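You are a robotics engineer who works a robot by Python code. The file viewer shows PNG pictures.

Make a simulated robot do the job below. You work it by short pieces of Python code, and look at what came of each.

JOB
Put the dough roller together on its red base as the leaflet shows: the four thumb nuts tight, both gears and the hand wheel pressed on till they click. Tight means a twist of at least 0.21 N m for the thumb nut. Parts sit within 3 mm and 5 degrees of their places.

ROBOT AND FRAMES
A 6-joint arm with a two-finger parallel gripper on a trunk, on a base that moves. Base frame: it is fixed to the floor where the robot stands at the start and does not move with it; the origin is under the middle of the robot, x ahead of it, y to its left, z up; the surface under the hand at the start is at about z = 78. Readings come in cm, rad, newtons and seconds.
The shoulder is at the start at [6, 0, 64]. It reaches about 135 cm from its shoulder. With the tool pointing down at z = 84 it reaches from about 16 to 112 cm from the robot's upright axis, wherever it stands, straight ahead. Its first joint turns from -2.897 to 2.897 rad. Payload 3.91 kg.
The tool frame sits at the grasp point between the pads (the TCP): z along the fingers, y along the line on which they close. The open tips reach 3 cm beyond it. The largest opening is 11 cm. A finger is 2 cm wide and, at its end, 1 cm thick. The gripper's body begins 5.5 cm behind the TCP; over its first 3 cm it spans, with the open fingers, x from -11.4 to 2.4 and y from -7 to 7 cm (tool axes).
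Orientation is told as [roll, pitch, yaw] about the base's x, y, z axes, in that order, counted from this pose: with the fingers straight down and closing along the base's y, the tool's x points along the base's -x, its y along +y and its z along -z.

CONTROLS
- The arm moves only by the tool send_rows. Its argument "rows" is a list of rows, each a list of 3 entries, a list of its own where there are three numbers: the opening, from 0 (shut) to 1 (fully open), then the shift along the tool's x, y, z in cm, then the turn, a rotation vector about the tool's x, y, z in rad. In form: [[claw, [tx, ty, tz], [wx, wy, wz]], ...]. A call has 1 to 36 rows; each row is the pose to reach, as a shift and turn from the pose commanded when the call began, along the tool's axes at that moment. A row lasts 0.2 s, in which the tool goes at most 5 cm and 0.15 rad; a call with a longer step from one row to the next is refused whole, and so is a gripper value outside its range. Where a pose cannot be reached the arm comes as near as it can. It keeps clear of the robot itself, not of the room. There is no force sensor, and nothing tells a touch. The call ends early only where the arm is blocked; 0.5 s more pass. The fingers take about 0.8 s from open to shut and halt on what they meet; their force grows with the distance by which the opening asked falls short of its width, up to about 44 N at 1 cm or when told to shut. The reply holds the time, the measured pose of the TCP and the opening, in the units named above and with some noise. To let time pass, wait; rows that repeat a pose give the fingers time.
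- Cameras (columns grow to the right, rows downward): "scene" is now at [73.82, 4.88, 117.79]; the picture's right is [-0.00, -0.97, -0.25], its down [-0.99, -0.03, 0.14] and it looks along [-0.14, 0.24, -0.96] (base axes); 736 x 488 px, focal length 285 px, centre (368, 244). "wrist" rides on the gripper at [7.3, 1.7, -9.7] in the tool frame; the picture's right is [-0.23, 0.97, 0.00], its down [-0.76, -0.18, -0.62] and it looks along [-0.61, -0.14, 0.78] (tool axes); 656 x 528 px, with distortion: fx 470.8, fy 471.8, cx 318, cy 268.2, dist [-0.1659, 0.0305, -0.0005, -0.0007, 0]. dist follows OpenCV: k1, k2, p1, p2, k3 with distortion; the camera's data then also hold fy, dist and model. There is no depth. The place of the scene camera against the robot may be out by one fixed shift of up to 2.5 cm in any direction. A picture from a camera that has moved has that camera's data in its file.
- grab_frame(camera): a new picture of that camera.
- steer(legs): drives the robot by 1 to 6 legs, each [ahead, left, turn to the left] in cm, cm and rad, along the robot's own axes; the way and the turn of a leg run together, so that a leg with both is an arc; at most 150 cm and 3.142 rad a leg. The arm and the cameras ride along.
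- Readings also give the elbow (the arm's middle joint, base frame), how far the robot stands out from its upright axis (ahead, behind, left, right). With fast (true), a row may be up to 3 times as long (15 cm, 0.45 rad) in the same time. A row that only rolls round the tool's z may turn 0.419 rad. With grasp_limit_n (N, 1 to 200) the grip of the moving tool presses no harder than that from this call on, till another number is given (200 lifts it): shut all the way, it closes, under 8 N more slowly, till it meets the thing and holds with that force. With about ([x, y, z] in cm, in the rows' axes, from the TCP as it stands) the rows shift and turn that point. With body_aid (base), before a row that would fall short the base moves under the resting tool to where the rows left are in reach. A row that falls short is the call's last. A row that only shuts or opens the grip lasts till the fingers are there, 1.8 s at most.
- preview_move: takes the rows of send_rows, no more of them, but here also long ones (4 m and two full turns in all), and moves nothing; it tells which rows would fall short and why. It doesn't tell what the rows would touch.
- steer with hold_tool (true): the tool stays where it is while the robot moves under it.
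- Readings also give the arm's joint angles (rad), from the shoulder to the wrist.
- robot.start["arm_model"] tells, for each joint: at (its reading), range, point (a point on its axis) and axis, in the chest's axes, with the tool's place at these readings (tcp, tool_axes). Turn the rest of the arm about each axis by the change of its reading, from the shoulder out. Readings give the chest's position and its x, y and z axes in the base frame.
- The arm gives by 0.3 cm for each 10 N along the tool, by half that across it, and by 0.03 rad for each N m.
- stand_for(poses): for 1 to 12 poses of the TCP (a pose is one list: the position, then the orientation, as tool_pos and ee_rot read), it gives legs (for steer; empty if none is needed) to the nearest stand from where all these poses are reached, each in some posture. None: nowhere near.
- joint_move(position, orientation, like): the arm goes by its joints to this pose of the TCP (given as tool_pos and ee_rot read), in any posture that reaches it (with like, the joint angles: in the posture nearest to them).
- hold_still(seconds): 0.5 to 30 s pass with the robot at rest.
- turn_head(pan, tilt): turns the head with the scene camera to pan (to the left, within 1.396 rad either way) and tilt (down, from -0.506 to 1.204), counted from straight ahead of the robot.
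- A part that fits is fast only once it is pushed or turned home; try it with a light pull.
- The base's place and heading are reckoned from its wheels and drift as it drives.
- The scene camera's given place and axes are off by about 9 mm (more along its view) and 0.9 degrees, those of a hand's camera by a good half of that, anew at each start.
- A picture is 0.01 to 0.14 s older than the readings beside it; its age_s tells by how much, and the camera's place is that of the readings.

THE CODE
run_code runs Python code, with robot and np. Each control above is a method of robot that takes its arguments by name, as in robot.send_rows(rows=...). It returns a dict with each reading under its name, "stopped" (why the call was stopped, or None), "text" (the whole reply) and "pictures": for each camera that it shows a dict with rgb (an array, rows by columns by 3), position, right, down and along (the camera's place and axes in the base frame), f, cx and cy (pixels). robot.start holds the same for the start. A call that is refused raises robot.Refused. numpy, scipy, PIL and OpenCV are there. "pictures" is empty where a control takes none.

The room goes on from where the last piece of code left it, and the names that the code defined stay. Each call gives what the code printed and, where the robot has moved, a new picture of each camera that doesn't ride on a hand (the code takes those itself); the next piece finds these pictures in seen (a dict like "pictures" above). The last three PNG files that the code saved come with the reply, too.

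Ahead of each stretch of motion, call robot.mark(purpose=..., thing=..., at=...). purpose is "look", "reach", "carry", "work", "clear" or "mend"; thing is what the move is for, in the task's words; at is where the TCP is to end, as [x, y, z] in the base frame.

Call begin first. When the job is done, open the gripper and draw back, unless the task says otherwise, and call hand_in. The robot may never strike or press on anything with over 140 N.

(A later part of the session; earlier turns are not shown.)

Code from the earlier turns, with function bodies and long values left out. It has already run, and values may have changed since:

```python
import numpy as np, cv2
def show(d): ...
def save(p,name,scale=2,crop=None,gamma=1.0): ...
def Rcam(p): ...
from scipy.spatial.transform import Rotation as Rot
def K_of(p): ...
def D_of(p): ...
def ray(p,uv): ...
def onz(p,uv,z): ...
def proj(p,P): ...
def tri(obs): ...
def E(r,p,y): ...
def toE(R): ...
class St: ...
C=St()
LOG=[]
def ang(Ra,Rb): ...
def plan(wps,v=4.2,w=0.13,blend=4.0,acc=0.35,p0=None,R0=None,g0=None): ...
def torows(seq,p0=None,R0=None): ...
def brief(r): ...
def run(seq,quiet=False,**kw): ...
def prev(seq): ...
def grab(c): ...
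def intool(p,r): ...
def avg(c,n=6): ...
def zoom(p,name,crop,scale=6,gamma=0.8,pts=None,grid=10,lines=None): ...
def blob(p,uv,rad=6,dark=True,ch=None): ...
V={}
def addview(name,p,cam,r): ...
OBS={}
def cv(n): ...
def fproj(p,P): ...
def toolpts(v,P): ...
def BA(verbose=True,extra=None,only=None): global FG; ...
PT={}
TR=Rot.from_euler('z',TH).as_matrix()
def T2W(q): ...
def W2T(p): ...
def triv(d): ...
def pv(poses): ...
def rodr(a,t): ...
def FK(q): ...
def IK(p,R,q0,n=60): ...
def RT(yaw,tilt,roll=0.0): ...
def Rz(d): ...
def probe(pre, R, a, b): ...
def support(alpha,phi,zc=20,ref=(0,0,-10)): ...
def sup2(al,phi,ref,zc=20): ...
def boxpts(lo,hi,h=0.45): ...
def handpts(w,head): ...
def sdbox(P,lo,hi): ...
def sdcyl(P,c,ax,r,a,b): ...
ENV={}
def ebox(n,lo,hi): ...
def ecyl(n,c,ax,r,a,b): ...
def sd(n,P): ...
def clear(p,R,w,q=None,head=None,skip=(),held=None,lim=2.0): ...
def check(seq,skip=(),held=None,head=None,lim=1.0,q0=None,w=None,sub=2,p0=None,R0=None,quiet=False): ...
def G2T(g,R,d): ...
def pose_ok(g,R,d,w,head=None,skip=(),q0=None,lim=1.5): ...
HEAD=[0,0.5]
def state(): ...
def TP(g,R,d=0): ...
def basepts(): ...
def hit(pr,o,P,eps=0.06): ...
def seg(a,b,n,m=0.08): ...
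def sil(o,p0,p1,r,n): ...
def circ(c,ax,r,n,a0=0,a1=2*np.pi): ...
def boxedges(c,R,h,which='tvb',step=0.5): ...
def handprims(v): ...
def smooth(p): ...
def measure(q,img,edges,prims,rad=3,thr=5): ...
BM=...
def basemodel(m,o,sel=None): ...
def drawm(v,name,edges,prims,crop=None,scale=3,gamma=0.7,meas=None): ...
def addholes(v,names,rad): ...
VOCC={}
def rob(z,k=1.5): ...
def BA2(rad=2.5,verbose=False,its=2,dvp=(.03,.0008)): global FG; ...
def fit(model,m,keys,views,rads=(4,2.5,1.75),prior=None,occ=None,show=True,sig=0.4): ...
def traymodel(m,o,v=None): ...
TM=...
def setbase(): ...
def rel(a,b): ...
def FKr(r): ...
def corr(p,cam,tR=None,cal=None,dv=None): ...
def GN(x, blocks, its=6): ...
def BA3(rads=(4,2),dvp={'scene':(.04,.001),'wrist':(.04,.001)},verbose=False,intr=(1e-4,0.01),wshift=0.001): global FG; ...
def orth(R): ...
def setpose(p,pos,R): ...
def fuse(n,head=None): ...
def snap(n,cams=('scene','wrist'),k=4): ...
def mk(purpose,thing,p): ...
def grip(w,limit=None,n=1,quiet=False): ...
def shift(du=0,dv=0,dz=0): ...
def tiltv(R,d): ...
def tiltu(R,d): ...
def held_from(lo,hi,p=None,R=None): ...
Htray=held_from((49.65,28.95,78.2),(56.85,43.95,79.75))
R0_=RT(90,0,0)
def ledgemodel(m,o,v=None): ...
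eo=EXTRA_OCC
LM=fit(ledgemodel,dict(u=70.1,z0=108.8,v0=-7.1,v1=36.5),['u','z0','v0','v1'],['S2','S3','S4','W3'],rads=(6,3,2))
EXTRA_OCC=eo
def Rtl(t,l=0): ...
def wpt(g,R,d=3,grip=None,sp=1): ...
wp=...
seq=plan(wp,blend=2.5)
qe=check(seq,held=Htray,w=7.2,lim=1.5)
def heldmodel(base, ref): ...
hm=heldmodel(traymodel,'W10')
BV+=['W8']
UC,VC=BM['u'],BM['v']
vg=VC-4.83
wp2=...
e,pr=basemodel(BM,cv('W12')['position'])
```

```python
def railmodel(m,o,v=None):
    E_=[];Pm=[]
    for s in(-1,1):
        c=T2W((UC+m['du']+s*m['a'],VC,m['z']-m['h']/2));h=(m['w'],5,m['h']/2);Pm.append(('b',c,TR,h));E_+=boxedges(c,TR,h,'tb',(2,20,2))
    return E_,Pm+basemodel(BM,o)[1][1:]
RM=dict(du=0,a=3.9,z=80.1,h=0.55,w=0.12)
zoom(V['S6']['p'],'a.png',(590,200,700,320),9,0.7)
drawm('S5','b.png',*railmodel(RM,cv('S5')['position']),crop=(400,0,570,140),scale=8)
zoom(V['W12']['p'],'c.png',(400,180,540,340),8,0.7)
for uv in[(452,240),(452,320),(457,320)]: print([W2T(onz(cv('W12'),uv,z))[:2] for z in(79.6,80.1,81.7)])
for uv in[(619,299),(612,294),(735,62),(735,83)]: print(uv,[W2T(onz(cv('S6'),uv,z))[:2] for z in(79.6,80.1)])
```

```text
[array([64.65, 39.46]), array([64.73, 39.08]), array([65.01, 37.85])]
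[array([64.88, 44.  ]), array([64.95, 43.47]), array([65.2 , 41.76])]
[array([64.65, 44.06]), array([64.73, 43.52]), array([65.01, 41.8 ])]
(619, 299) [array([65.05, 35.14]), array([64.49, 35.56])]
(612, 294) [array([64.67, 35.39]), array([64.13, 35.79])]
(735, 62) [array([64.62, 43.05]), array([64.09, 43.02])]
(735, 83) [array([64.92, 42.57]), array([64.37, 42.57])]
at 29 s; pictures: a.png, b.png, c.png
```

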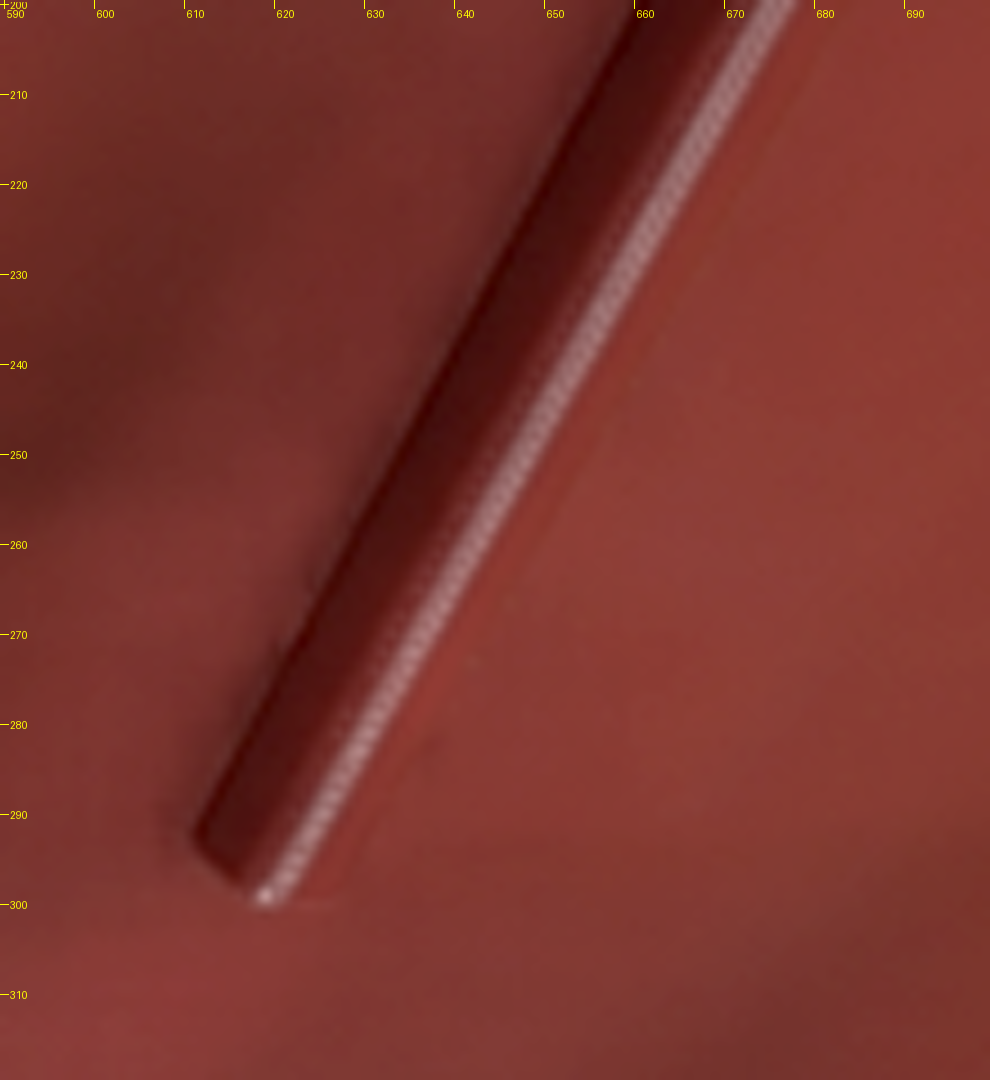

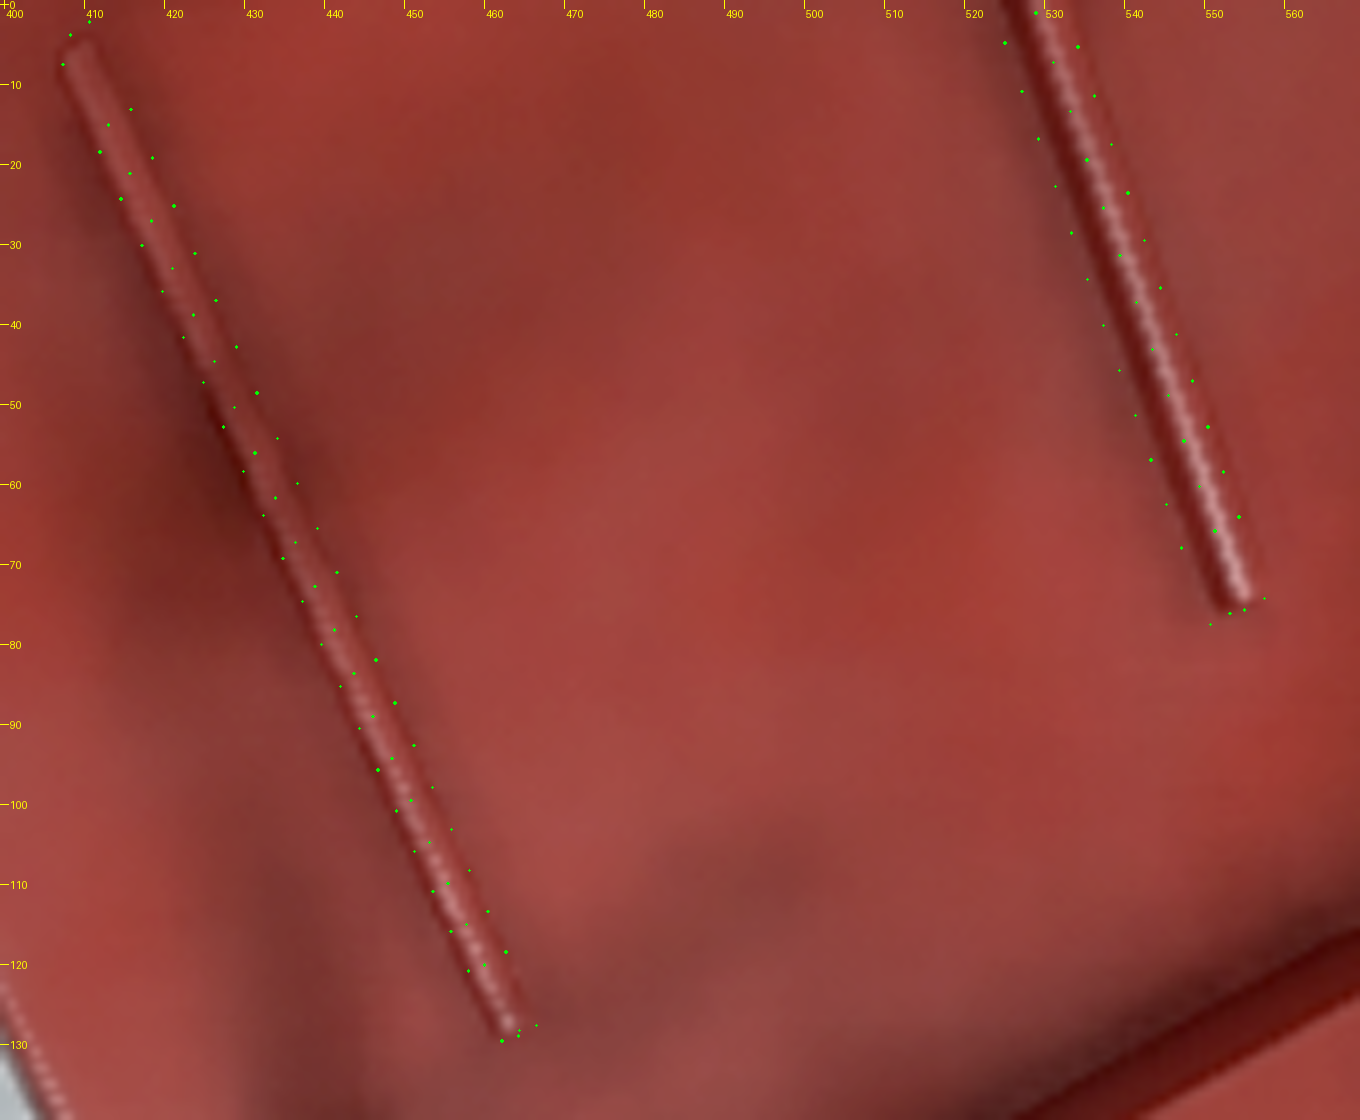

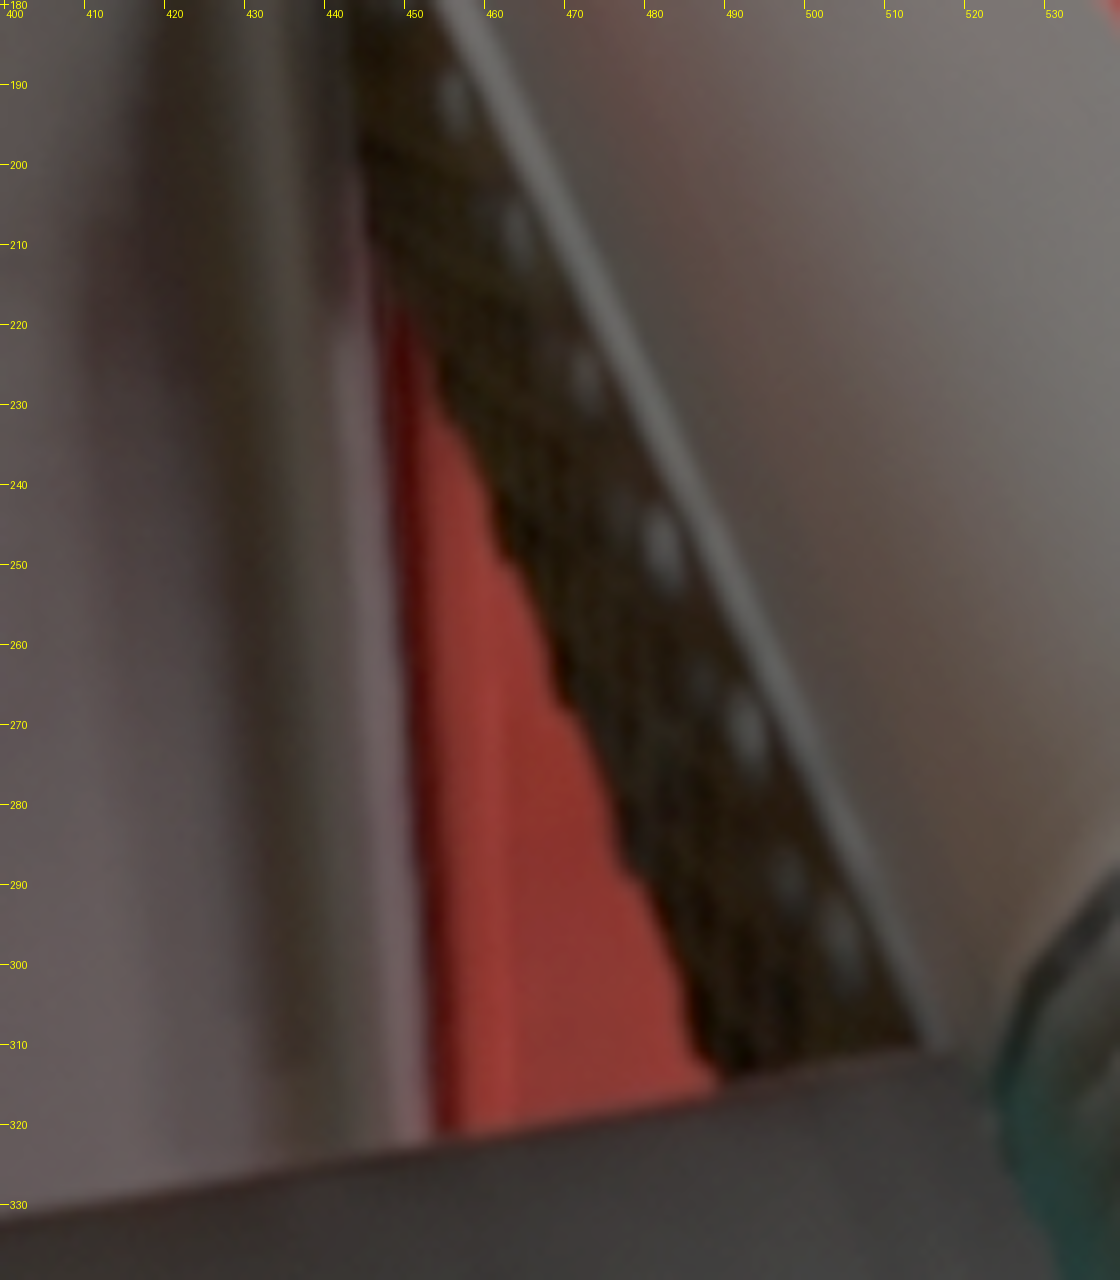

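```python
np.set_printoptions(precision=3)
q0=np.array(C.last['joint angles'])
qa,_=IK(C.p,C.R,q0);qb,_=IK(C.mp,C.mR,q0);print('now  dq',qb-qa)
qa,_=IK(np.array([47.29,45.19,82.06]),E(0.003,0.002,1.741),q0);qb,_=IK(np.array([47.35,45.17,82.76]),E(0.015,-0.002,1.74),q0);print('first dq',qb-qa)
for rr in LOG:
    p,R=FKr(rr);print(rr['clock'],p-rr['tool_pos'],Rot.from_matrix(orth(R)@E(*rr['ee_rot']).T).as_rotvec(),rr['chest axes'][2],rr['stands out'])
P=onz(cv('S8'),(560.5,395.5),79.53);print(W2T(P),[(z,fproj(cv('S8'),[P[0],P[1],z])[0]) for z in(78.3,78.1,77.8,77.5)],'seen foot (535,355)')
print(len(plan(wp2,blend=.5,p0=seq[-1][0],R0=seq[-1][1])))
print(clear(C.mp,C.mR,7.16,q0,held=Htray,lim=1.5))
np.set_printoptions(precision=2)
s=grab('scene');save(s,'a.png',2,gamma=0.5)
```

```text
now  dq [-0.001 -0.004  0.    -0.004 -0.009 -0.003  0.003]
first dq [ 0.004 -0.002  0.    -0.012  0.012  0.02  -0.008]
4.3 [-0.398  0.003  0.131] [ 0.001 -0.003  0.001] [0.0006, -0.0003, 1.0] [48.0, 30.5, 30.5, 30.5]
11.1 [-0.37   0.039  0.279] [ 0.    -0.002 -0.002] [0.0021, 0.0011, 1.0] [53.8, 30.5, 50.7, 30.5]
13.3 [-0.303  0.044  0.149] [ 0.002 -0.002 -0.002] [0.0025, 0.0017, 1.0] [54.1, 30.5, 56.9, 30.5]
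14.8 [-0.323 -0.016  0.162] [-0.001 -0.004  0.001] [0.0022, 0.0013, 1.0] [54.6, 30.5, 56.7, 30.5]
18.0 [-0.255 -0.131  0.262] [-0.001 -0.004  0.   ] [0.0025, 0.0018, 1.0] [54.3, 30.5, 56.7, 30.5]
19.3 [-0.167 -0.028  0.427] [ 0.001 -0.004  0.001] [0.0026, 0.0018, 1.0] [57.0, 30.5, 57.1, 30.5]
19.8 [-0.267 -0.145  0.094] [-0.001 -0.002 -0.001] [0.0027, 0.0019, 1.0] [56.8, 30.5, 57.1, 30.5]
21.3 [-0.141 -0.127  0.357] [ 0.001 -0.003 -0.003] [0.0023, 0.0014, 1.0] [54.1, 30.5, 51.6, 30.5]
22.4 [-0.137 -0.01   0.308] [ 0.001 -0.002 -0.003] [0.0025, 0.0015, 1.0] [54.4, 30.5, 51.3, 30.5]
24.2 [-0.161 -0.041  0.244] [-0.001 -0.003 -0.002] [0.0025, 0.0015, 1.0] [54.5, 30.5, 51.3, 30.5]
26.9 [-0.24  -0.072  0.29 ] [ 0.001 -0.002  0.   ] [0.0035, 0.0022, 1.0] [67.0, 30.5, 58.5, 30.5]
28.6 [-0.253 -0.06   0.163] [-0.001 -0.003 -0.   ] [0.0032, 0.0018, 1.0] [68.5, 30.5, 57.8, 30.5]
[60.164 29.105 79.53 ] [(78.3, array([539.58 , 361.468])), (78.1, array([536.603, 356.625])), (77.8, array([532.328, 349.67 ])), (77.5, array([528.266, 343.061]))] seen foot (535,355)
6
{('finger', 'plate'): 1.36, ('finger', 'postNR'): 0.9, ('finger', 'pinNR'): 1.29, ('finger', 'postFR'): 0.62, ('finger', 'pinFR'): 1.05, ('cam', 'rodNR'): 0.11, ('wrist', 'ledge'): 1.14, ('forearm', 'ledge'): 0.74, ('held', 'plate'): 0.56, ('held', 'pedR'): 0.98, ('held', 'pedL'): 0.8, ('held', 'rodNL'): 1.48}
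at 29 s; pictures: a.png
```

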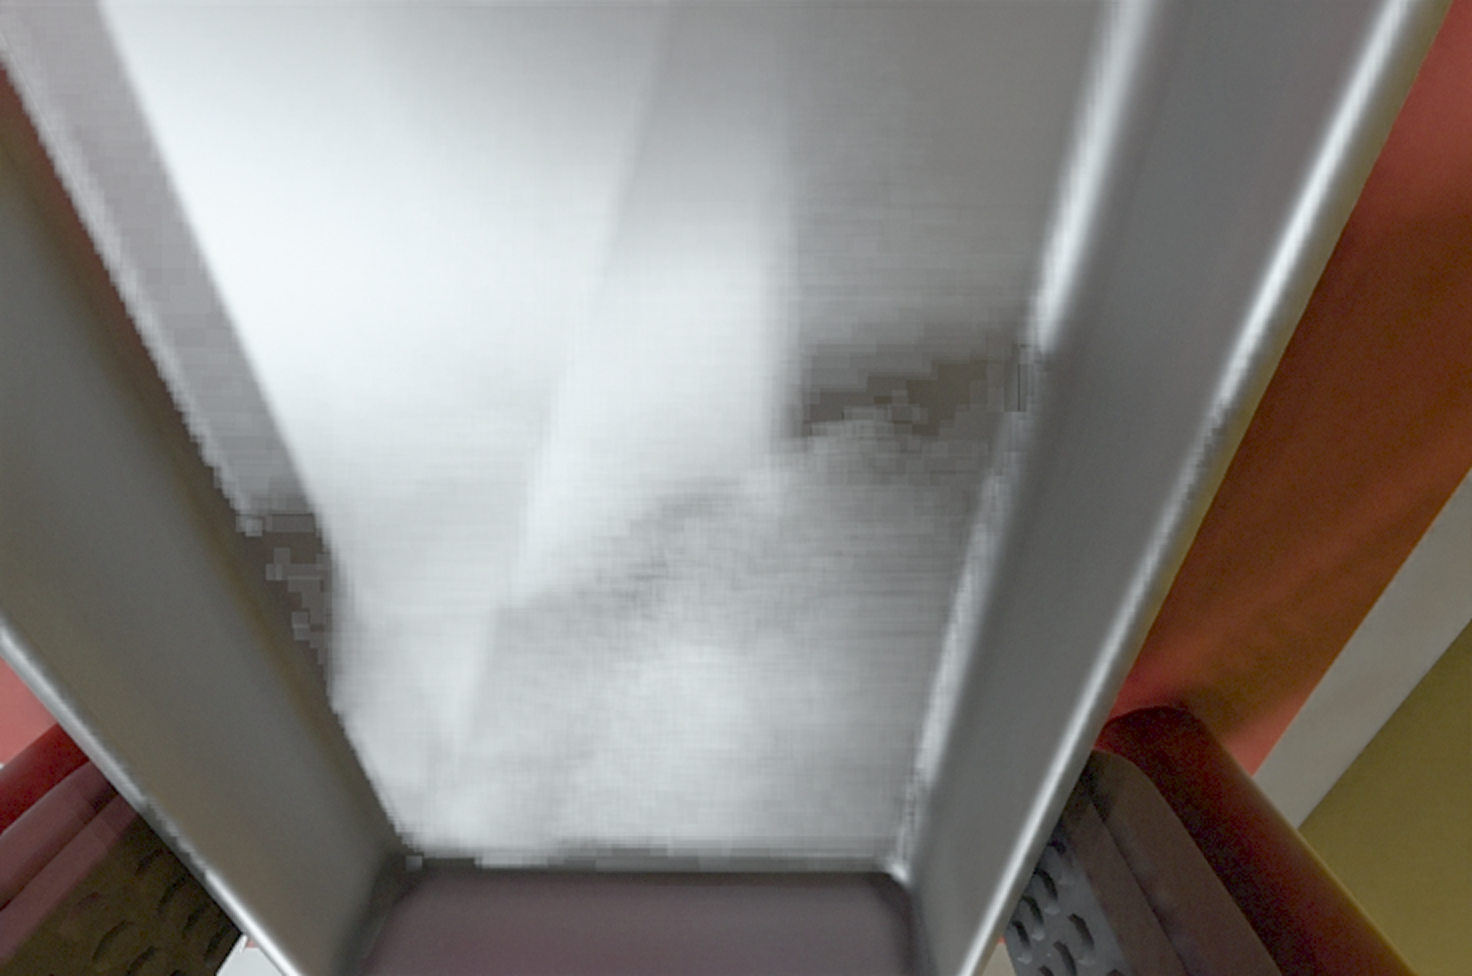

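```python
ebox('table',(48.3,-36.2,70),(81,62,78.05));ebox('plate',(60.1,28.9,78),(77.1,51.9,79.55))
mk('mend','tray',shift(-0.05,0,-0.05))
p0=C.p.copy()
seq=[(p0+T2W(d),C.R,0) for d in[(0,0,0.35),(-0.06,0,0.6),(-0.08,0,0.55),(-0.06,0,0.35),(-0.05,0,0.15),(-0.05,0,-0.03)]]
r=run(seq);snap(13)
e,pr=basemodel(BM,cv('W13')['position']);drawm('W13','b.png',e+hm(TM,cv('W13')['position'],'W13')[0],pr,scale=2)
```

```text
t 30.2 pos [61.85, 46.23, 83.58] rot [0.002, 0.002, 1.738] open 7.15 q [-0.693, 0.257, 0.0, 1.688, -0.002, 1.196, -1.042] stop None ["joints allow a turn about the tool's z of: [4.014, -1.92]"]
   meas-cmd [ 0.   -0.03  0.01] [-0.002, 0.002, 0.004]
snap 13 TCP(table) [68.56 35.59 83.61] meas-cmd(table) [ 0.02 -0.    0.04] [-0.0029, 0.0023, 0.0033]
at 30 s; pictures: scene, b.png
```

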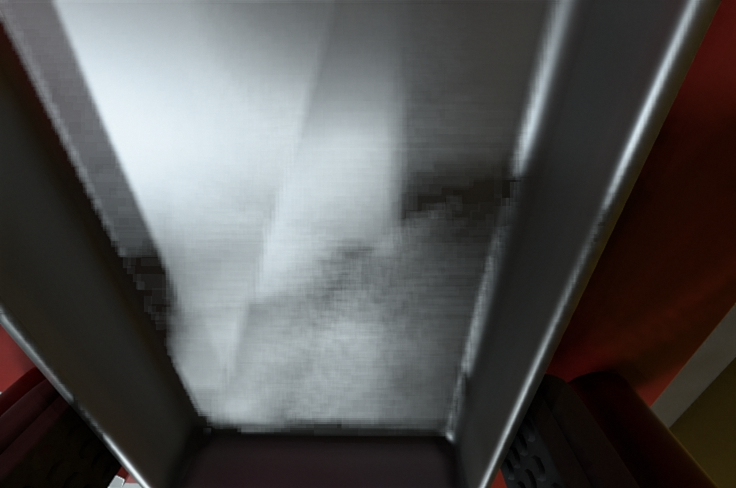

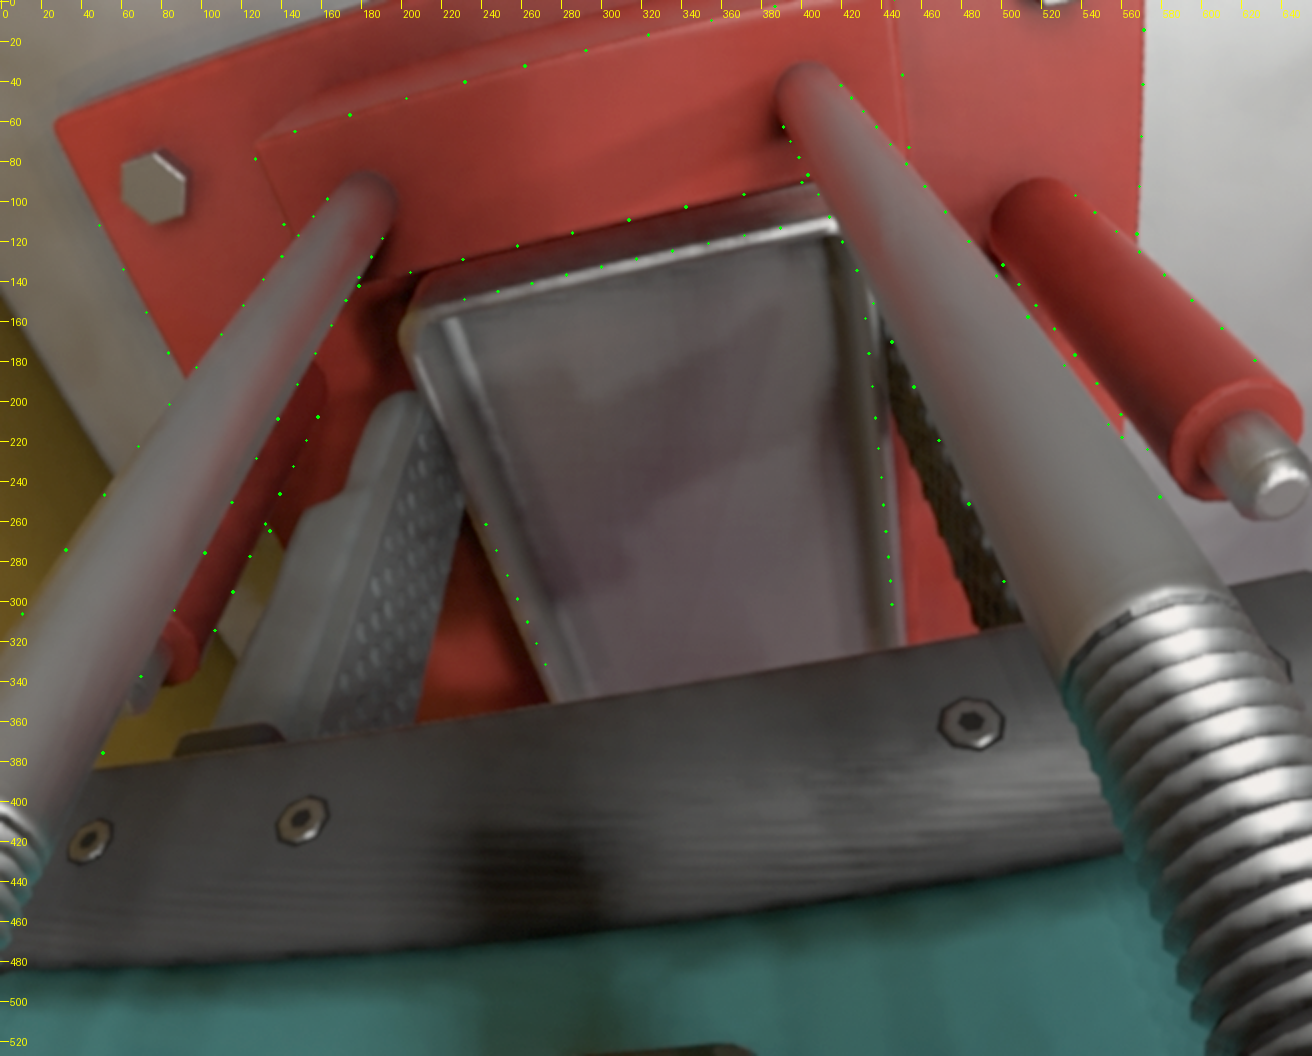

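```python
ebox('tray',(UC-3.6,VC-7.5,79.5),(UC+3.6,VC+7.5,81.2))
for n,v,z in(('y1',12.6,81.25),('y2',8.1,81.25),('wh1',3.6,83.75),('r1',-5.4,80.57),('r2',-9.9,80.57)): ebox(n,(49.07,v-1.1,78.8),(57.07,v+1.1,z))
QF=[-0.7,0,0,1.8,-0.5,0.8,-2.3]
def short(x): return np.round(x[0],2).tolist(),[(a[0]+'-'+a[1],d) for a,d in x[1][:5]]
for th in (30,35,40,45):
  for off in (-0.6,-1.3):
    R=RT(0,th,180);print('th',th,'off',off)
    print('  pick ',short(pose_ok((53.07+off,12.6,79.75),R,3,3.4,q0=QF,skip=['y1'])))
    print('  top R',short(pose_ok((UC+off,VC-9.5,95.9),R,3,2.2,q0=QF,lim=3)))
    print('  bot R',short(pose_ok((UC+off,VC-9.5,83.4),R,3,3.0,q0=QF,skip=['pedR'])))
    print('  bot L',short(pose_ok((UC+off,VC+9.5,83.4),R,3,3.0,q0=QF,skip=['pedL'])))
```

```text
th 30 off -0.6
  pick  ([-0.53, -0.3, 0.0, 2.36, -0.32, 0.61, -2.55], [('finger-mat', 0.4), ('finger-y2', 0.4), ('finger-table', 1.2)])
  top R ([-0.73, 0.01, 0.0, 1.77, -0.34, 0.93, -2.43], [('cam-sheet0', 1.15), ('cam-ledge', 1.24), ('finger-rodNR', 1.71), ('cam-sheet1', 1.79)])
  bot R ([-0.73, 0.06, 0.0, 1.95, -0.42, 0.72, -2.32], [('rail-rodNR', -0.39), ('finger-rodNR', 1.08), ('cam-rodNR', 1.08)])
  bot L ([-0.95, 0.25, 0.0, 1.71, -0.49, 0.86, -2.09], [('rail-rodNL', -0.39), ('finger-rodNL', 1.08), ('cam-rodNL', 1.08)])
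th 30 off -1.3
  pick  ([-0.54, -0.31, 0.0, 2.37, -0.33, 0.61, -2.54], [('finger-mat', 0.4), ('finger-y2', 0.4), ('finger-table', 1.2)])
  top R ([-0.73, -0.0, 0.0, 1.78, -0.34, 0.94, -2.43], [('finger-rodNR', 1.39), ('cam-sheet0', 1.85), ('cam-ledge', 1.94), ('cam-sheet1', 2.48)])
  bot R ([-0.73, 0.05, 0.0, 1.96, -0.42, 0.72, -2.31], [('rail-rodNR', 0.25), ('finger-rodNR', 1.08), ('finger-pinNR', 1.41), ('cam-rodNR', 1.43)])
  bot L ([-0.96, 0.24, 0.0, 1.72, -0.49, 0.86, -2.08], [('rail-rodNL', 0.25), ('finger-rodNL', 1.08), ('finger-pinNL', 1.41), ('cam-rodNL', 1.43)])
th 35 off -0.6
  pick  ([-0.55, -0.32, 0.0, 2.4, -0.44, 0.53, -2.43], [('finger-y2', 0.26), ('finger-mat', 0.33), ('finger-table', 1.13)])
  top R ([-0.74, -0.01, 0.0, 1.82, -0.43, 0.86, -2.36], [('finger-rodNR', 1.69), ('cam-ledge', 2.53), ('cam-sheet0', 2.58)])
  bot R ([-0.74, 0.04, 0.0, 1.99, -0.54, 0.65, -2.2], [('rail-rodNR', 0.29), ('finger-rodNR', 1.08), ('cam-rodNR', 1.38), ('finger-pinNR', 1.46)])
  bot L ([-0.97, 0.24, 0.0, 1.75, -0.61, 0.81, -1.98], [('rail-rodNL', 0.29), ('finger-rodNL', 1.08), ('cam-rodNL', 1.38), ('finger-pinNL', 1.46)])
th 35 off -1.3
  pick  ([-0.56, -0.33, 0.0, 2.41, -0.45, 0.54, -2.42], [('finger-y2', 0.26), ('finger-mat', 0.33), ('finger-table', 1.13)])
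  top R ([-0.75, -0.02, 0.0, 1.83, -0.43, 0.86, -2.35], [('finger-rodNR', 1.35)])
  bot R ([-0.75, 0.03, 0.0, 2.0, -0.55, 0.65, -2.19], [('finger-pinNR', 0.92), ('rail-rodNR', 0.99), ('finger-rodNR', 1.08), ('finger-postNR', 1.2)])
  bot L ([-0.98, 0.23, 0.0, 1.76, -0.62, 0.81, -1.97], [('finger-pinNL', 0.92), ('rail-rodNL', 0.99), ('finger-rodNL', 1.08), ('finger-postNL', 1.2)])
th 40 off -0.6
  pick  ([-0.57, -0.34, 0.0, 2.44, -0.61, 0.46, -2.26], [('finger-y2', 0.22), ('finger-mat', 0.26), ('finger-table', 1.06)])
  top R ([-0.76, -0.03, 0.0, 1.86, -0.54, 0.78, -2.26], [('finger-rodNR', 1.69)])
  bot R ([-0.76, 0.03, 0.0, 2.03, -0.7, 0.59, -2.05], [('finger-pinNR', 0.93), ('rail-rodNR', 1.01), ('finger-rodNR', 1.08), ('finger-postNR', 1.29), ('rail-pinNR', 1.37)])
  bot L ([-0.99, 0.23, 0.0, 1.79, -0.75, 0.76, -1.86], [('finger-pinNL', 0.93), ('rail-rodNL', 1.01), ('finger-rodNL', 1.08), ('finger-postNL', 1.29), ('rail-pinNL', 1.37)])
th 40 off -1.3
  pick  ([-0.58, -0.35, 0.0, 2.45, -0.61, 0.47, -2.26], [('finger-y2', 0.22), ('finger-mat', 0.26), ('finger-table', 1.06)])
  top R ([-0.77, -0.04, 0.0, 1.87, -0.54, 0.79, -2.25], [('finger-rodNR', 1.32)])
  bot R ([-0.77, 0.02, 0.0, 2.04, -0.71, 0.6, -2.04], [('finger-pinNR', 0.46), ('finger-postNR', 0.76), ('finger-rodNR', 1.08)])
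  bot L ([-1.0, 0.22, 0.0, 1.8, -0.75, 0.77, -1.85], [('finger-pinNL', 0.46), ('finger-postNL', 0.76), ('finger-rodNL', 1.08)])
th 45 off -0.6
  pick  ([-0.59, -0.35, 0.0, 2.48, -0.84, 0.4, -2.04], [('finger-mat', 0.19), ('finger-y2', 0.22), ('finger-table', 0.99)])
  top R ([-0.77, -0.05, 0.0, 1.9, -0.66, 0.72, -2.15], [('finger-rodNR', 1.68)])
  bot R ([-0.77, 0.02, 0.0, 2.07, -0.89, 0.55, -1.87], [('finger-pinNR', 0.4), ('finger-postNR', 0.81), ('finger-rodNR', 1.08), ('rail-pinNR', 1.19), ('finger-tray', 1.49)])
  bot L ([-1.0, 0.22, 0.0, 1.82, -0.9, 0.74, -1.72], [('finger-pinNL', 0.4), ('finger-postNL', 0.81), ('finger-rodNL', 1.08), ('rail-pinNL', 1.19), ('finger-tray', 1.49)])
th 45 off -1.3
  pick  ([-0.6, -0.36, 0.0, 2.48, -0.83, 0.41, -2.03], [('finger-mat', 0.19), ('finger-y2', 0.22), ('finger-table', 0.99)])
  top R ([-0.78, -0.06, 0.0, 1.91, -0.67, 0.72, -2.14], [('finger-rodNR', 1.29)])
  bot R ([-0.78, 0.01, 0.0, 2.08, -0.9, 0.55, -1.86], [('finger-pinNR', 0.13), ('finger-postNR', 0.37), ('finger-rodNR', 1.08), ('finger-tray', 1.49)])
  bot L ([-1.01, 0.21, 0.0, 1.83, -0.91, 0.74, -1.71], [('finger-pinNL', 0.13), ('finger-postNL', 0.37), ('finger-rodNL', 1.08), ('finger-tray', 1.49)])
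at 30 s; pictures: none, as the robot has not moved
```

```python
RB=RT(0,36,180)
mk('clear','tray',TP((66,vg,89.5),Rtl(16),3))
run([(shift(0,0,-0.1),C.R,0)],quiet=True);grip(7.9)
gy=np.array([53.08-0.9,12.6,79.8])
up=[wpt((UC+.05,vg+.05,81.6),Rtl(0.6,1),sp=.3),wpt((UC+.25,vg+.25,82.6),Rtl(3.5,3),sp=.3),wpt((UC+.15,vg+.3,83.6),Rtl(7,3),sp=.5),wpt((UC-.1,vg+.3,86),Rtl(12,2),sp=.8),wpt((67,vg,89.6),Rtl(16))]
go=[wpt((59,32,91),RT(0,22,-115),grip=6.5/11),wpt(gy+[-1.5,0,4.5],RB,grip=3.4/11)]
seq=plan(up+go,blend=2.5);check(seq,lim=1)
k=next(i for i,s in enumerate(seq) if W2T(s[0])[0]<60);print(k)
```

```text
t 31.3 pos [61.72, 46.31, 83.52] rot [-0.005, 0.002, 1.736] open 7.85 q [-0.695, 0.257, 0.0, 1.691, -0.007, 1.189, -1.04] stop None ["joints allow a turn about the tool's z of: [4.014, -1.92]"]
   meas-cmd [-0.13  0.05  0.05] [-0.001, -0.005, 0.002]
20 rows; q end [-0.58 -0.39  0.    2.36 -0.42  0.62 -2.46] margins [2.07 1.08 0.2  2.42 0.8  0.54] min|q5| 0.62 max dq 0.14 
  near: [(('cam', 'rodNR'), (-0.2, 1)), (('forearm', 'ledge'), (0.12, 1)), (('finger', 'pinNR'), (0.27, 5)), (('finger', 'tray'), (0.34, 0)), (('finger', 'postNR'), (0.36, 3)), (('finger', 'postFR'), (0.44, 0)), (('wrist', 'ledge'), (0.52, 1)), (('finger', 'pinFR'), (0.87, 0))]
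8
at 31 s; pictures: scene
```

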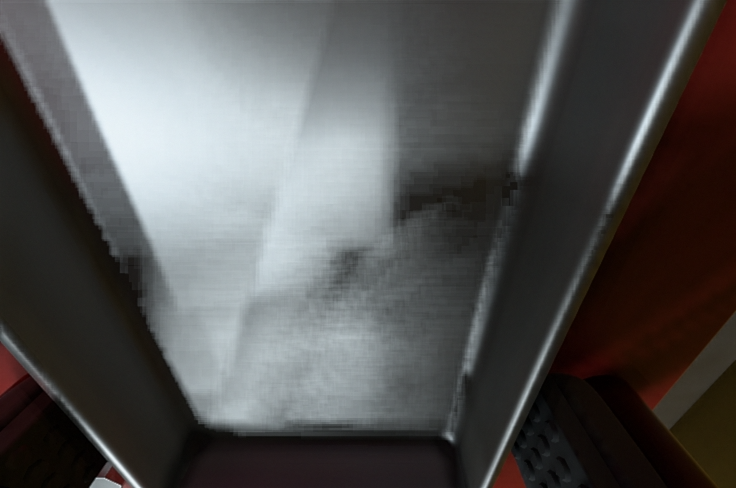

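```python
up=[wpt((UC+.05,vg+.2,81.6),Rtl(0.6,1),sp=.25),wpt((UC+.3,vg+.7,82.6),Rtl(3.5,3),sp=.25),wpt((UC+.25,vg+.9,83.6),Rtl(7,3),sp=.45),wpt((UC+.1,vg+1,86),Rtl(12,2),sp=.8),wpt((67.3,vg+1,89.8),Rtl(16))]
go=[wpt((59,32,91),RT(0,22,-115),grip=6.5/11),wpt(gy+[-1.5,0,4.5],RB,grip=3.4/11)]
seq=plan(up+go,blend=2.5);check(seq,lim=1)
mk('reach','brass block',TP(gy,RB,3))
r=run(seq);snap(14);print(r['stands out'])
def blockmodel(m,o,v=None):
    R=TR@Rot.from_euler('ZYX',[m['yaw'],m.get('pit',0),m.get('rol',0)],degrees=True).as_matrix();c=T2W((m['u'],m['v'],m['z']));a,b,h=m['a'],m['b'],m['h'];f=lambda x,y,z:c+R@np.array([x,y,z]);E_=[]
    g=m.get('g',0.75)
    for s in(-1,1):
        for t in(-1,1): E_.append(seg(f(t*g,s*b,0),f(t*a,s*b,0),8));E_.append(seg(f(t*a,s*b,0),f(t*a,s*b,-h),5))
        E_.append(seg(f(s*a,-b,0),f(s*a,b,0),6));E_.append(circ(f(s*2.8,0,0),R[:,2],m['r'],20));E_.append(seg(f(s*a,-b,-h),f(s*a,b,-h),5))
    return E_,[('b',f(0,0,-h/2),R,(a,b,h/2))]
Y1=dict(u=53.08,v=12.6,z=81.25,yaw=0,a=4,b=1.08,h=2.4,r=0.46)
for v,n in(('S14','a.png'),('W14','b.png')): drawm(v,n,*blockmodel(Y1,0),scale=2)
```

```text
20 rows; q end [-0.58 -0.39  0.    2.36 -0.42  0.62 -2.46] margins [2.06 1.08 0.2  2.42 0.8  0.54] min|q5| 0.62 max dq 0.16 
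  near: [(('cam', 'rodNR'), (-0.11, 1)), (('forearm', 'ledge'), (0.1, 2)), (('finger', 'tray'), (0.33, 0)), (('finger', 'postNR'), (0.42, 0)), (('finger', 'postFR'), (0.47, 0)), (('wrist', 'ledge'), (0.5, 2)), (('finger', 'pinNR'), (0.79, 6)), (('finger', 'pinFR'), (0.88, 0))]
t 32.5 pos [61.7, 46.34, 84.41] rot [-0.019, 0.037, 1.734] open 7.85 q [-0.71, 0.255, 0.0, 1.676, -0.045, 1.21, -1.009] stop stopped in row 4: the arm was blocked; the commanded pose is now the measured one ["joints allow a turn about the tool's z of: [4.014, -1.92]", 'stopped in row 4: the arm was blocked; the commanded pose is now the measured one']
   meas-cmd [15.48 25.96 -2.32] [0.398, 0.52, -1.514]
!!! clock: 32.5
tool_pos: [61.7, 46.34, 84.41]
ee_rot: [-0.019, 0.037, 1.734]
opening: 7.85
joint angles: [-0.71, 0.255, 0.0, 1.676, -0.045, 1.21, -1.009]
elbow: [20.68, 12.86, 120.31]
joints allow a turn about the tool's z of: [4.014, -1.92]
robot x, y, heading: [-0.07, -0.47, -0.003]
stands out: [67.9, 30.5, 58.4, 30.5]
chest position: [6.06, -0.01, 63.93]
chest axes: [[1.0, -0.001, -0.0034], [0.001, 1.0, -0.0018], [0.0034, 0.0017, 1.0]]
head pan, tilt: [0.0, 0.499]
stopped in row 4: the arm was blocked; the commanded pose is now the measured one
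snap 14 TCP(table) [68.45 35.78 84.44] meas-cmd(table) [19.53 23.18 -2.29] [0.4777, 0.4475, -1.515]
[67.9, 30.5, 58.4, 30.5]
at 33 s; pictures: scene, a.png, b.png
```

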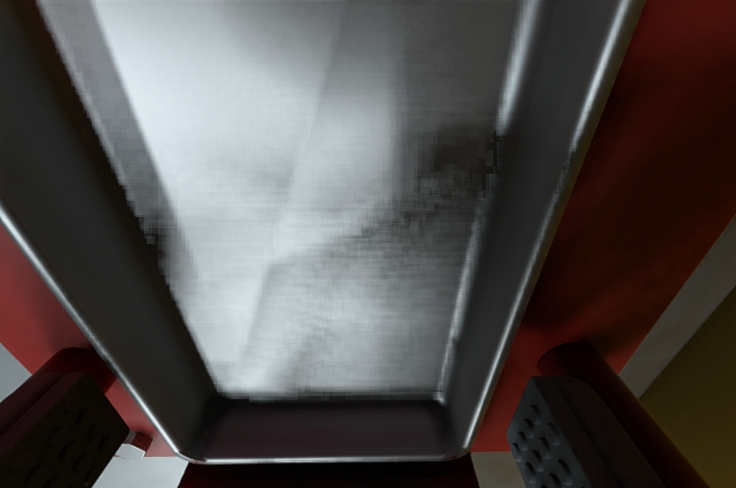

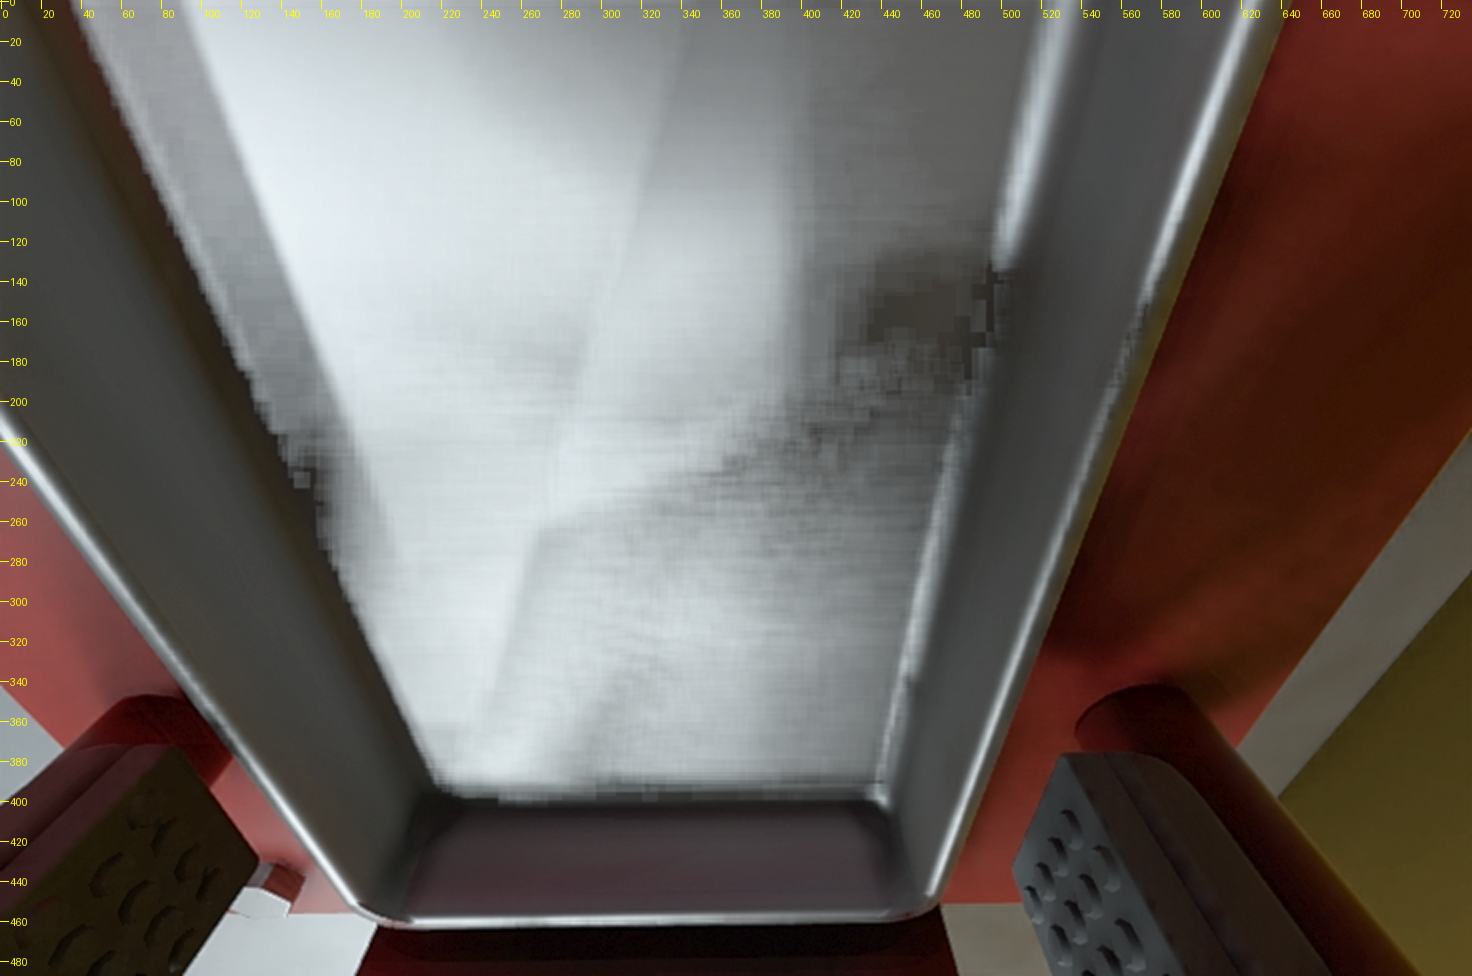

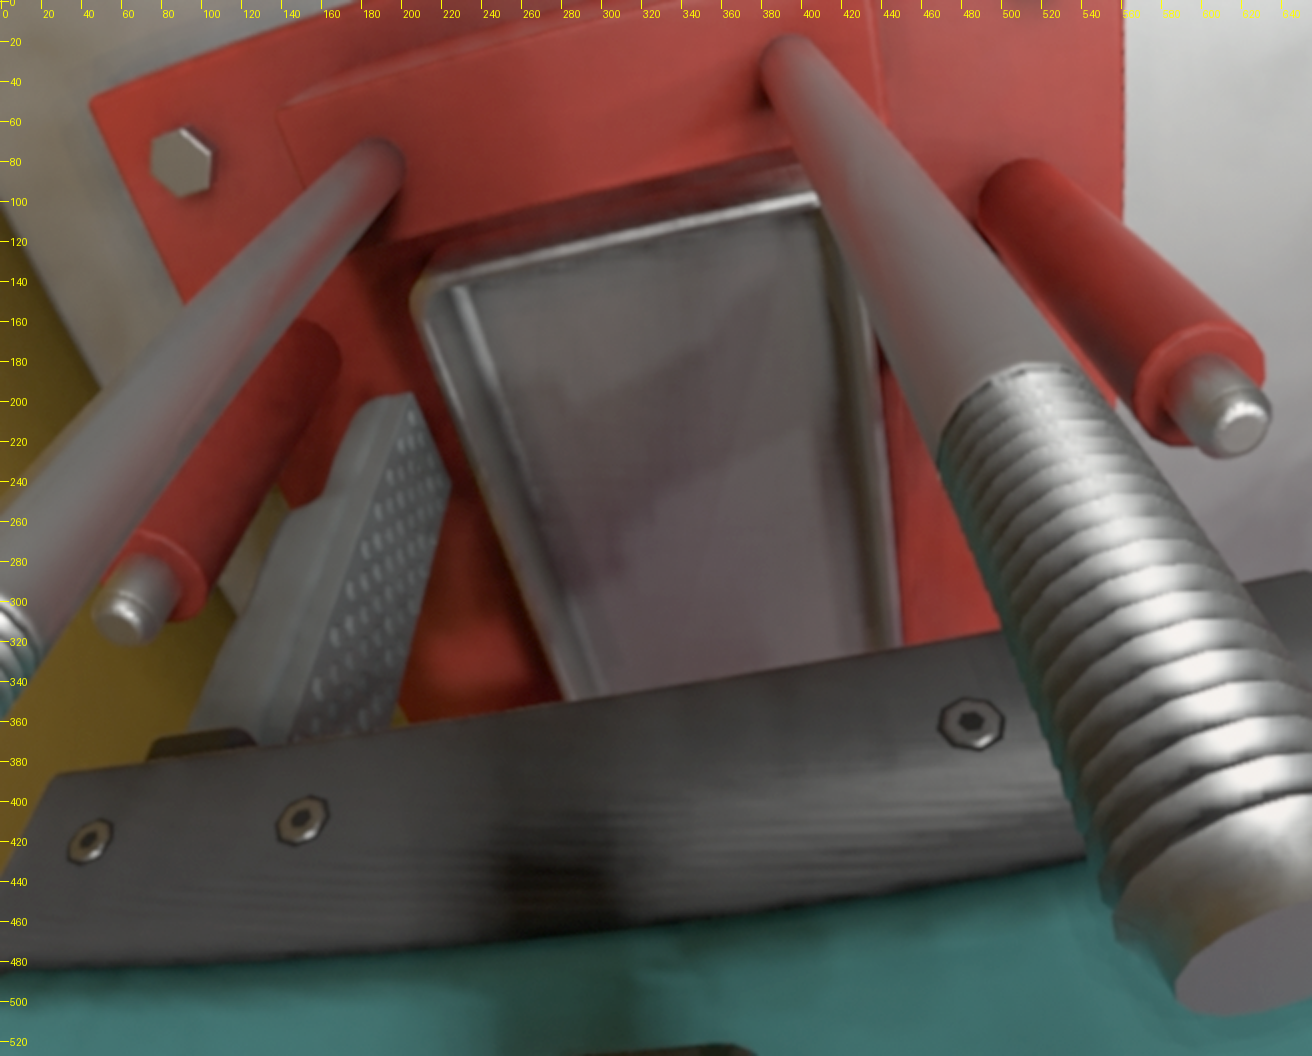

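```python
def sync():
    C.p=np.array(C.last['tool_pos'],float);C.R=E(*C.last['ee_rot'])
seq_up=seq;sync();C.p=C.mp.copy();C.R=C.mR.copy();C.g=7.9/11
rod=T2W((UC-2.8,VC-9.5,94.24));cor=lambda p,R:(lambda w:np.linalg.norm([max(0,70.27-w[0]),max(0,w[1]-36.87),max(0,108.9-w[2])]))(W2T(p-20.5*R[:,2]))
print('now',C.R.T@(rod-C.p),cor(C.p,C.R))
for v in('W11','W12','W13'): print(v,V[v]['tR'].T@(rod-V[v]['tp']),cor(V[v]['tp'],V[v]['tR']))
print('down');p_,R_=V['W11']['tp'],V['W11']['tR']
for p,R,g in plan(wp2,blend=.5,p0=p_,R0=R_): print(R.T@(rod-p),round(cor(p,R),2),W2T(p))
print('up')
for p,R,g in seq_up[:6]: print(R.T@(rod-p),round(cor(p,R),2),W2T(p))
e,pr=basemodel(BM,cv('W14')['position']);drawm('W14','b.png',e,pr,scale=2)
```

```text
now [ 5.22  2.46 -9.67] 4.562092382996784
W11 [ 5.49  1.93 -7.9 ] 4.537608646620162
W12 [  4.66   2.82 -10.2 ] 4.69486354224505
W13 [  4.69   2.81 -10.61] 5.070164399714411
down
[ 5.51  2.1  -8.25] 4.33 [68.66 36.01 85.94]
[ 5.52  2.31 -8.64] 4.19 [68.7 36.  85.5]
[ 5.38  2.47 -9.09] 4.23 [68.69 35.92 85.06]
[ 5.15  2.61 -9.57] 4.38 [68.67 35.8  84.61]
[  4.9    2.73 -10.08] 4.66 [68.63 35.69 84.13]
[  4.67   2.8  -10.64] 5.09 [68.59 35.59 83.6 ]
up
[ 5.01  2.71 -9.86] 4.47 [68.59 35.79 84.33]
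[ 5.45  2.57 -9.16] 4.1 [68.65 36.09 84.99]
[ 5.85  2.37 -8.61] 4.08 [68.67 36.37 85.52]
[ 6.09  1.89 -7.85] 4.55 [68.54 36.59 86.33]
[ 6.02  1.3  -6.26] 5.74 [68.21 36.68 88.07]
[ 5.74  0.48 -3.09] 8.37 [67.04 36.62 91.3 ]
at 33 s; pictures: b.png
```

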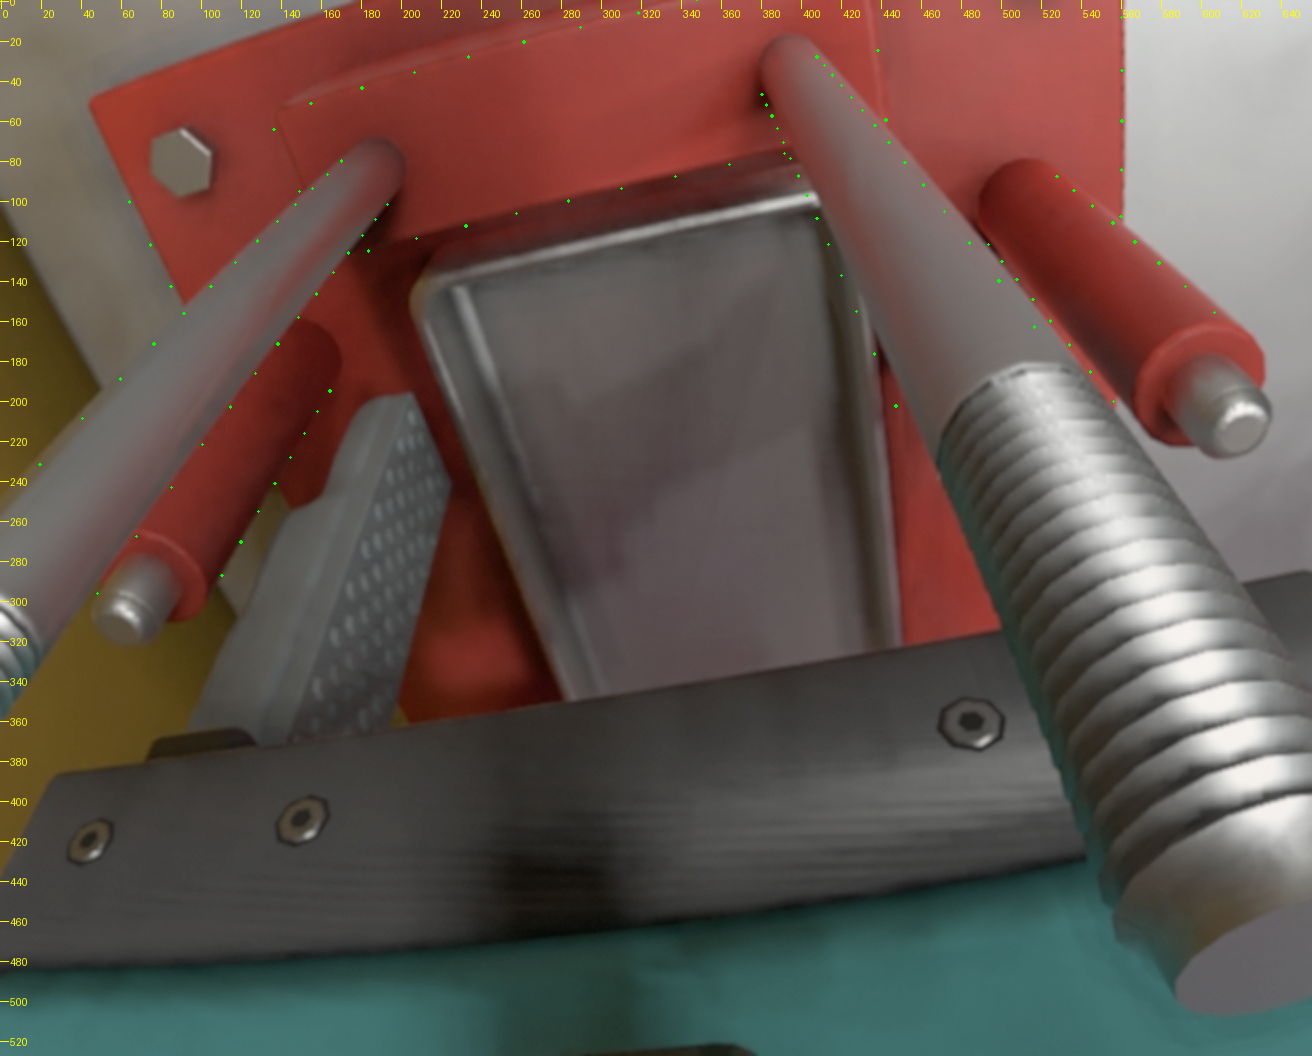

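```python
import inspect
FR=4.6
def clear(p,R,w,q=None,head=None,skip=(),held=None,lim=2.0):
    pt=W2T(p);Rt=TR.T@R;out={}
    parts={k:(P@Rt.T+pt,0) for k,P in handpts(w,HEAD if head is None else head).items()}
    parts['wrist']=(np.array([[0,0,z] for z in np.linspace(-14,-20.5,10)])@Rt.T+pt,3.6)
    if q is not None:
        _,_,pts,_=FK(q);a=pt+Rt@[0,0,-20.5];b=W2T(pts[3]);parts['forearm']=(a+np.linspace(0,1,40)[:,None]*(b-a),FR)
    if held is not None: parts['held']=(held@Rt.T+pt,0)
    for k,(P,rad) in parts.items():
        lo=P.min(0)-rad-lim;hi=P.max(0)+rad+lim
        for n,e in ENV.items():
            if n in skip or (k,n) in skip or (e[1]>hi).any() or (e[2]<lo).any(): continue
            d=sd(n,P).min()-rad
            if d<lim: out[(k,n)]=round(float(d),2)
    return out
ebox('tray',(UC-3.6,VC-7.5,79.5),(UC+3.6,VC+7.5,81.3))
def pivot(t,dz,du=0,dv=0):
    R=tiltv(C.R,t);return rod+(R@C.R.T)@(C.p-rod)+T2W((du,dv,dz)),R
rows_=[(1.2,0.06,0,7.85),(2.6,0.2,0,7.5),(4.2,0.4,-0.05,7.0),(6,0.7,-0.25,6.5),(8,1.2,-0.6,6.0),(10,2.0,-1.0,5.5)]
seq=[(*pivot(t,dz,du),w_/11) for t,dz,du,w_ in rows_];q=np.array(C.last['joint angles'])
for p,R,g in seq: print(R.T@(rod-p),round(cor(p,R),2),{a[0]+'-'+a[1]:d for a,d in clear(p,R,g*11,IK(p,R,q)[0],lim=0.8).items()})
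```

```text
[ 5.22  2.47 -9.61] 4.59 {'finger-postNR': 0.52, 'finger-postFR': 0.43, 'finger-tray': 0.14, 'cam-rodNR': -0.21, 'forearm-ledge': -0.07}
[ 5.21  2.48 -9.47] 4.58 {'finger-postFR': 0.38, 'finger-tray': 0.18, 'cam-rodNR': -0.18, 'forearm-ledge': -0.08}
[ 5.21  2.45 -9.26] 4.61 {'finger-postFR': 0.4, 'finger-tray': 0.34, 'cam-rodNR': -0.18, 'forearm-ledge': -0.05}
[ 5.19  2.3  -8.94] 4.76 {'finger-postFR': 0.55, 'finger-tray': 0.67, 'cam-rodNR': -0.2, 'forearm-ledge': 0.1}
[ 5.17  2.06 -8.39] 5.04 {'cam-rodNR': 0.31, 'forearm-ledge': 0.38}
[ 5.14  1.87 -7.51] 5.41 {'forearm-ledge': 0.75}
at 33 s; pictures: none, as the robot has not moved
```

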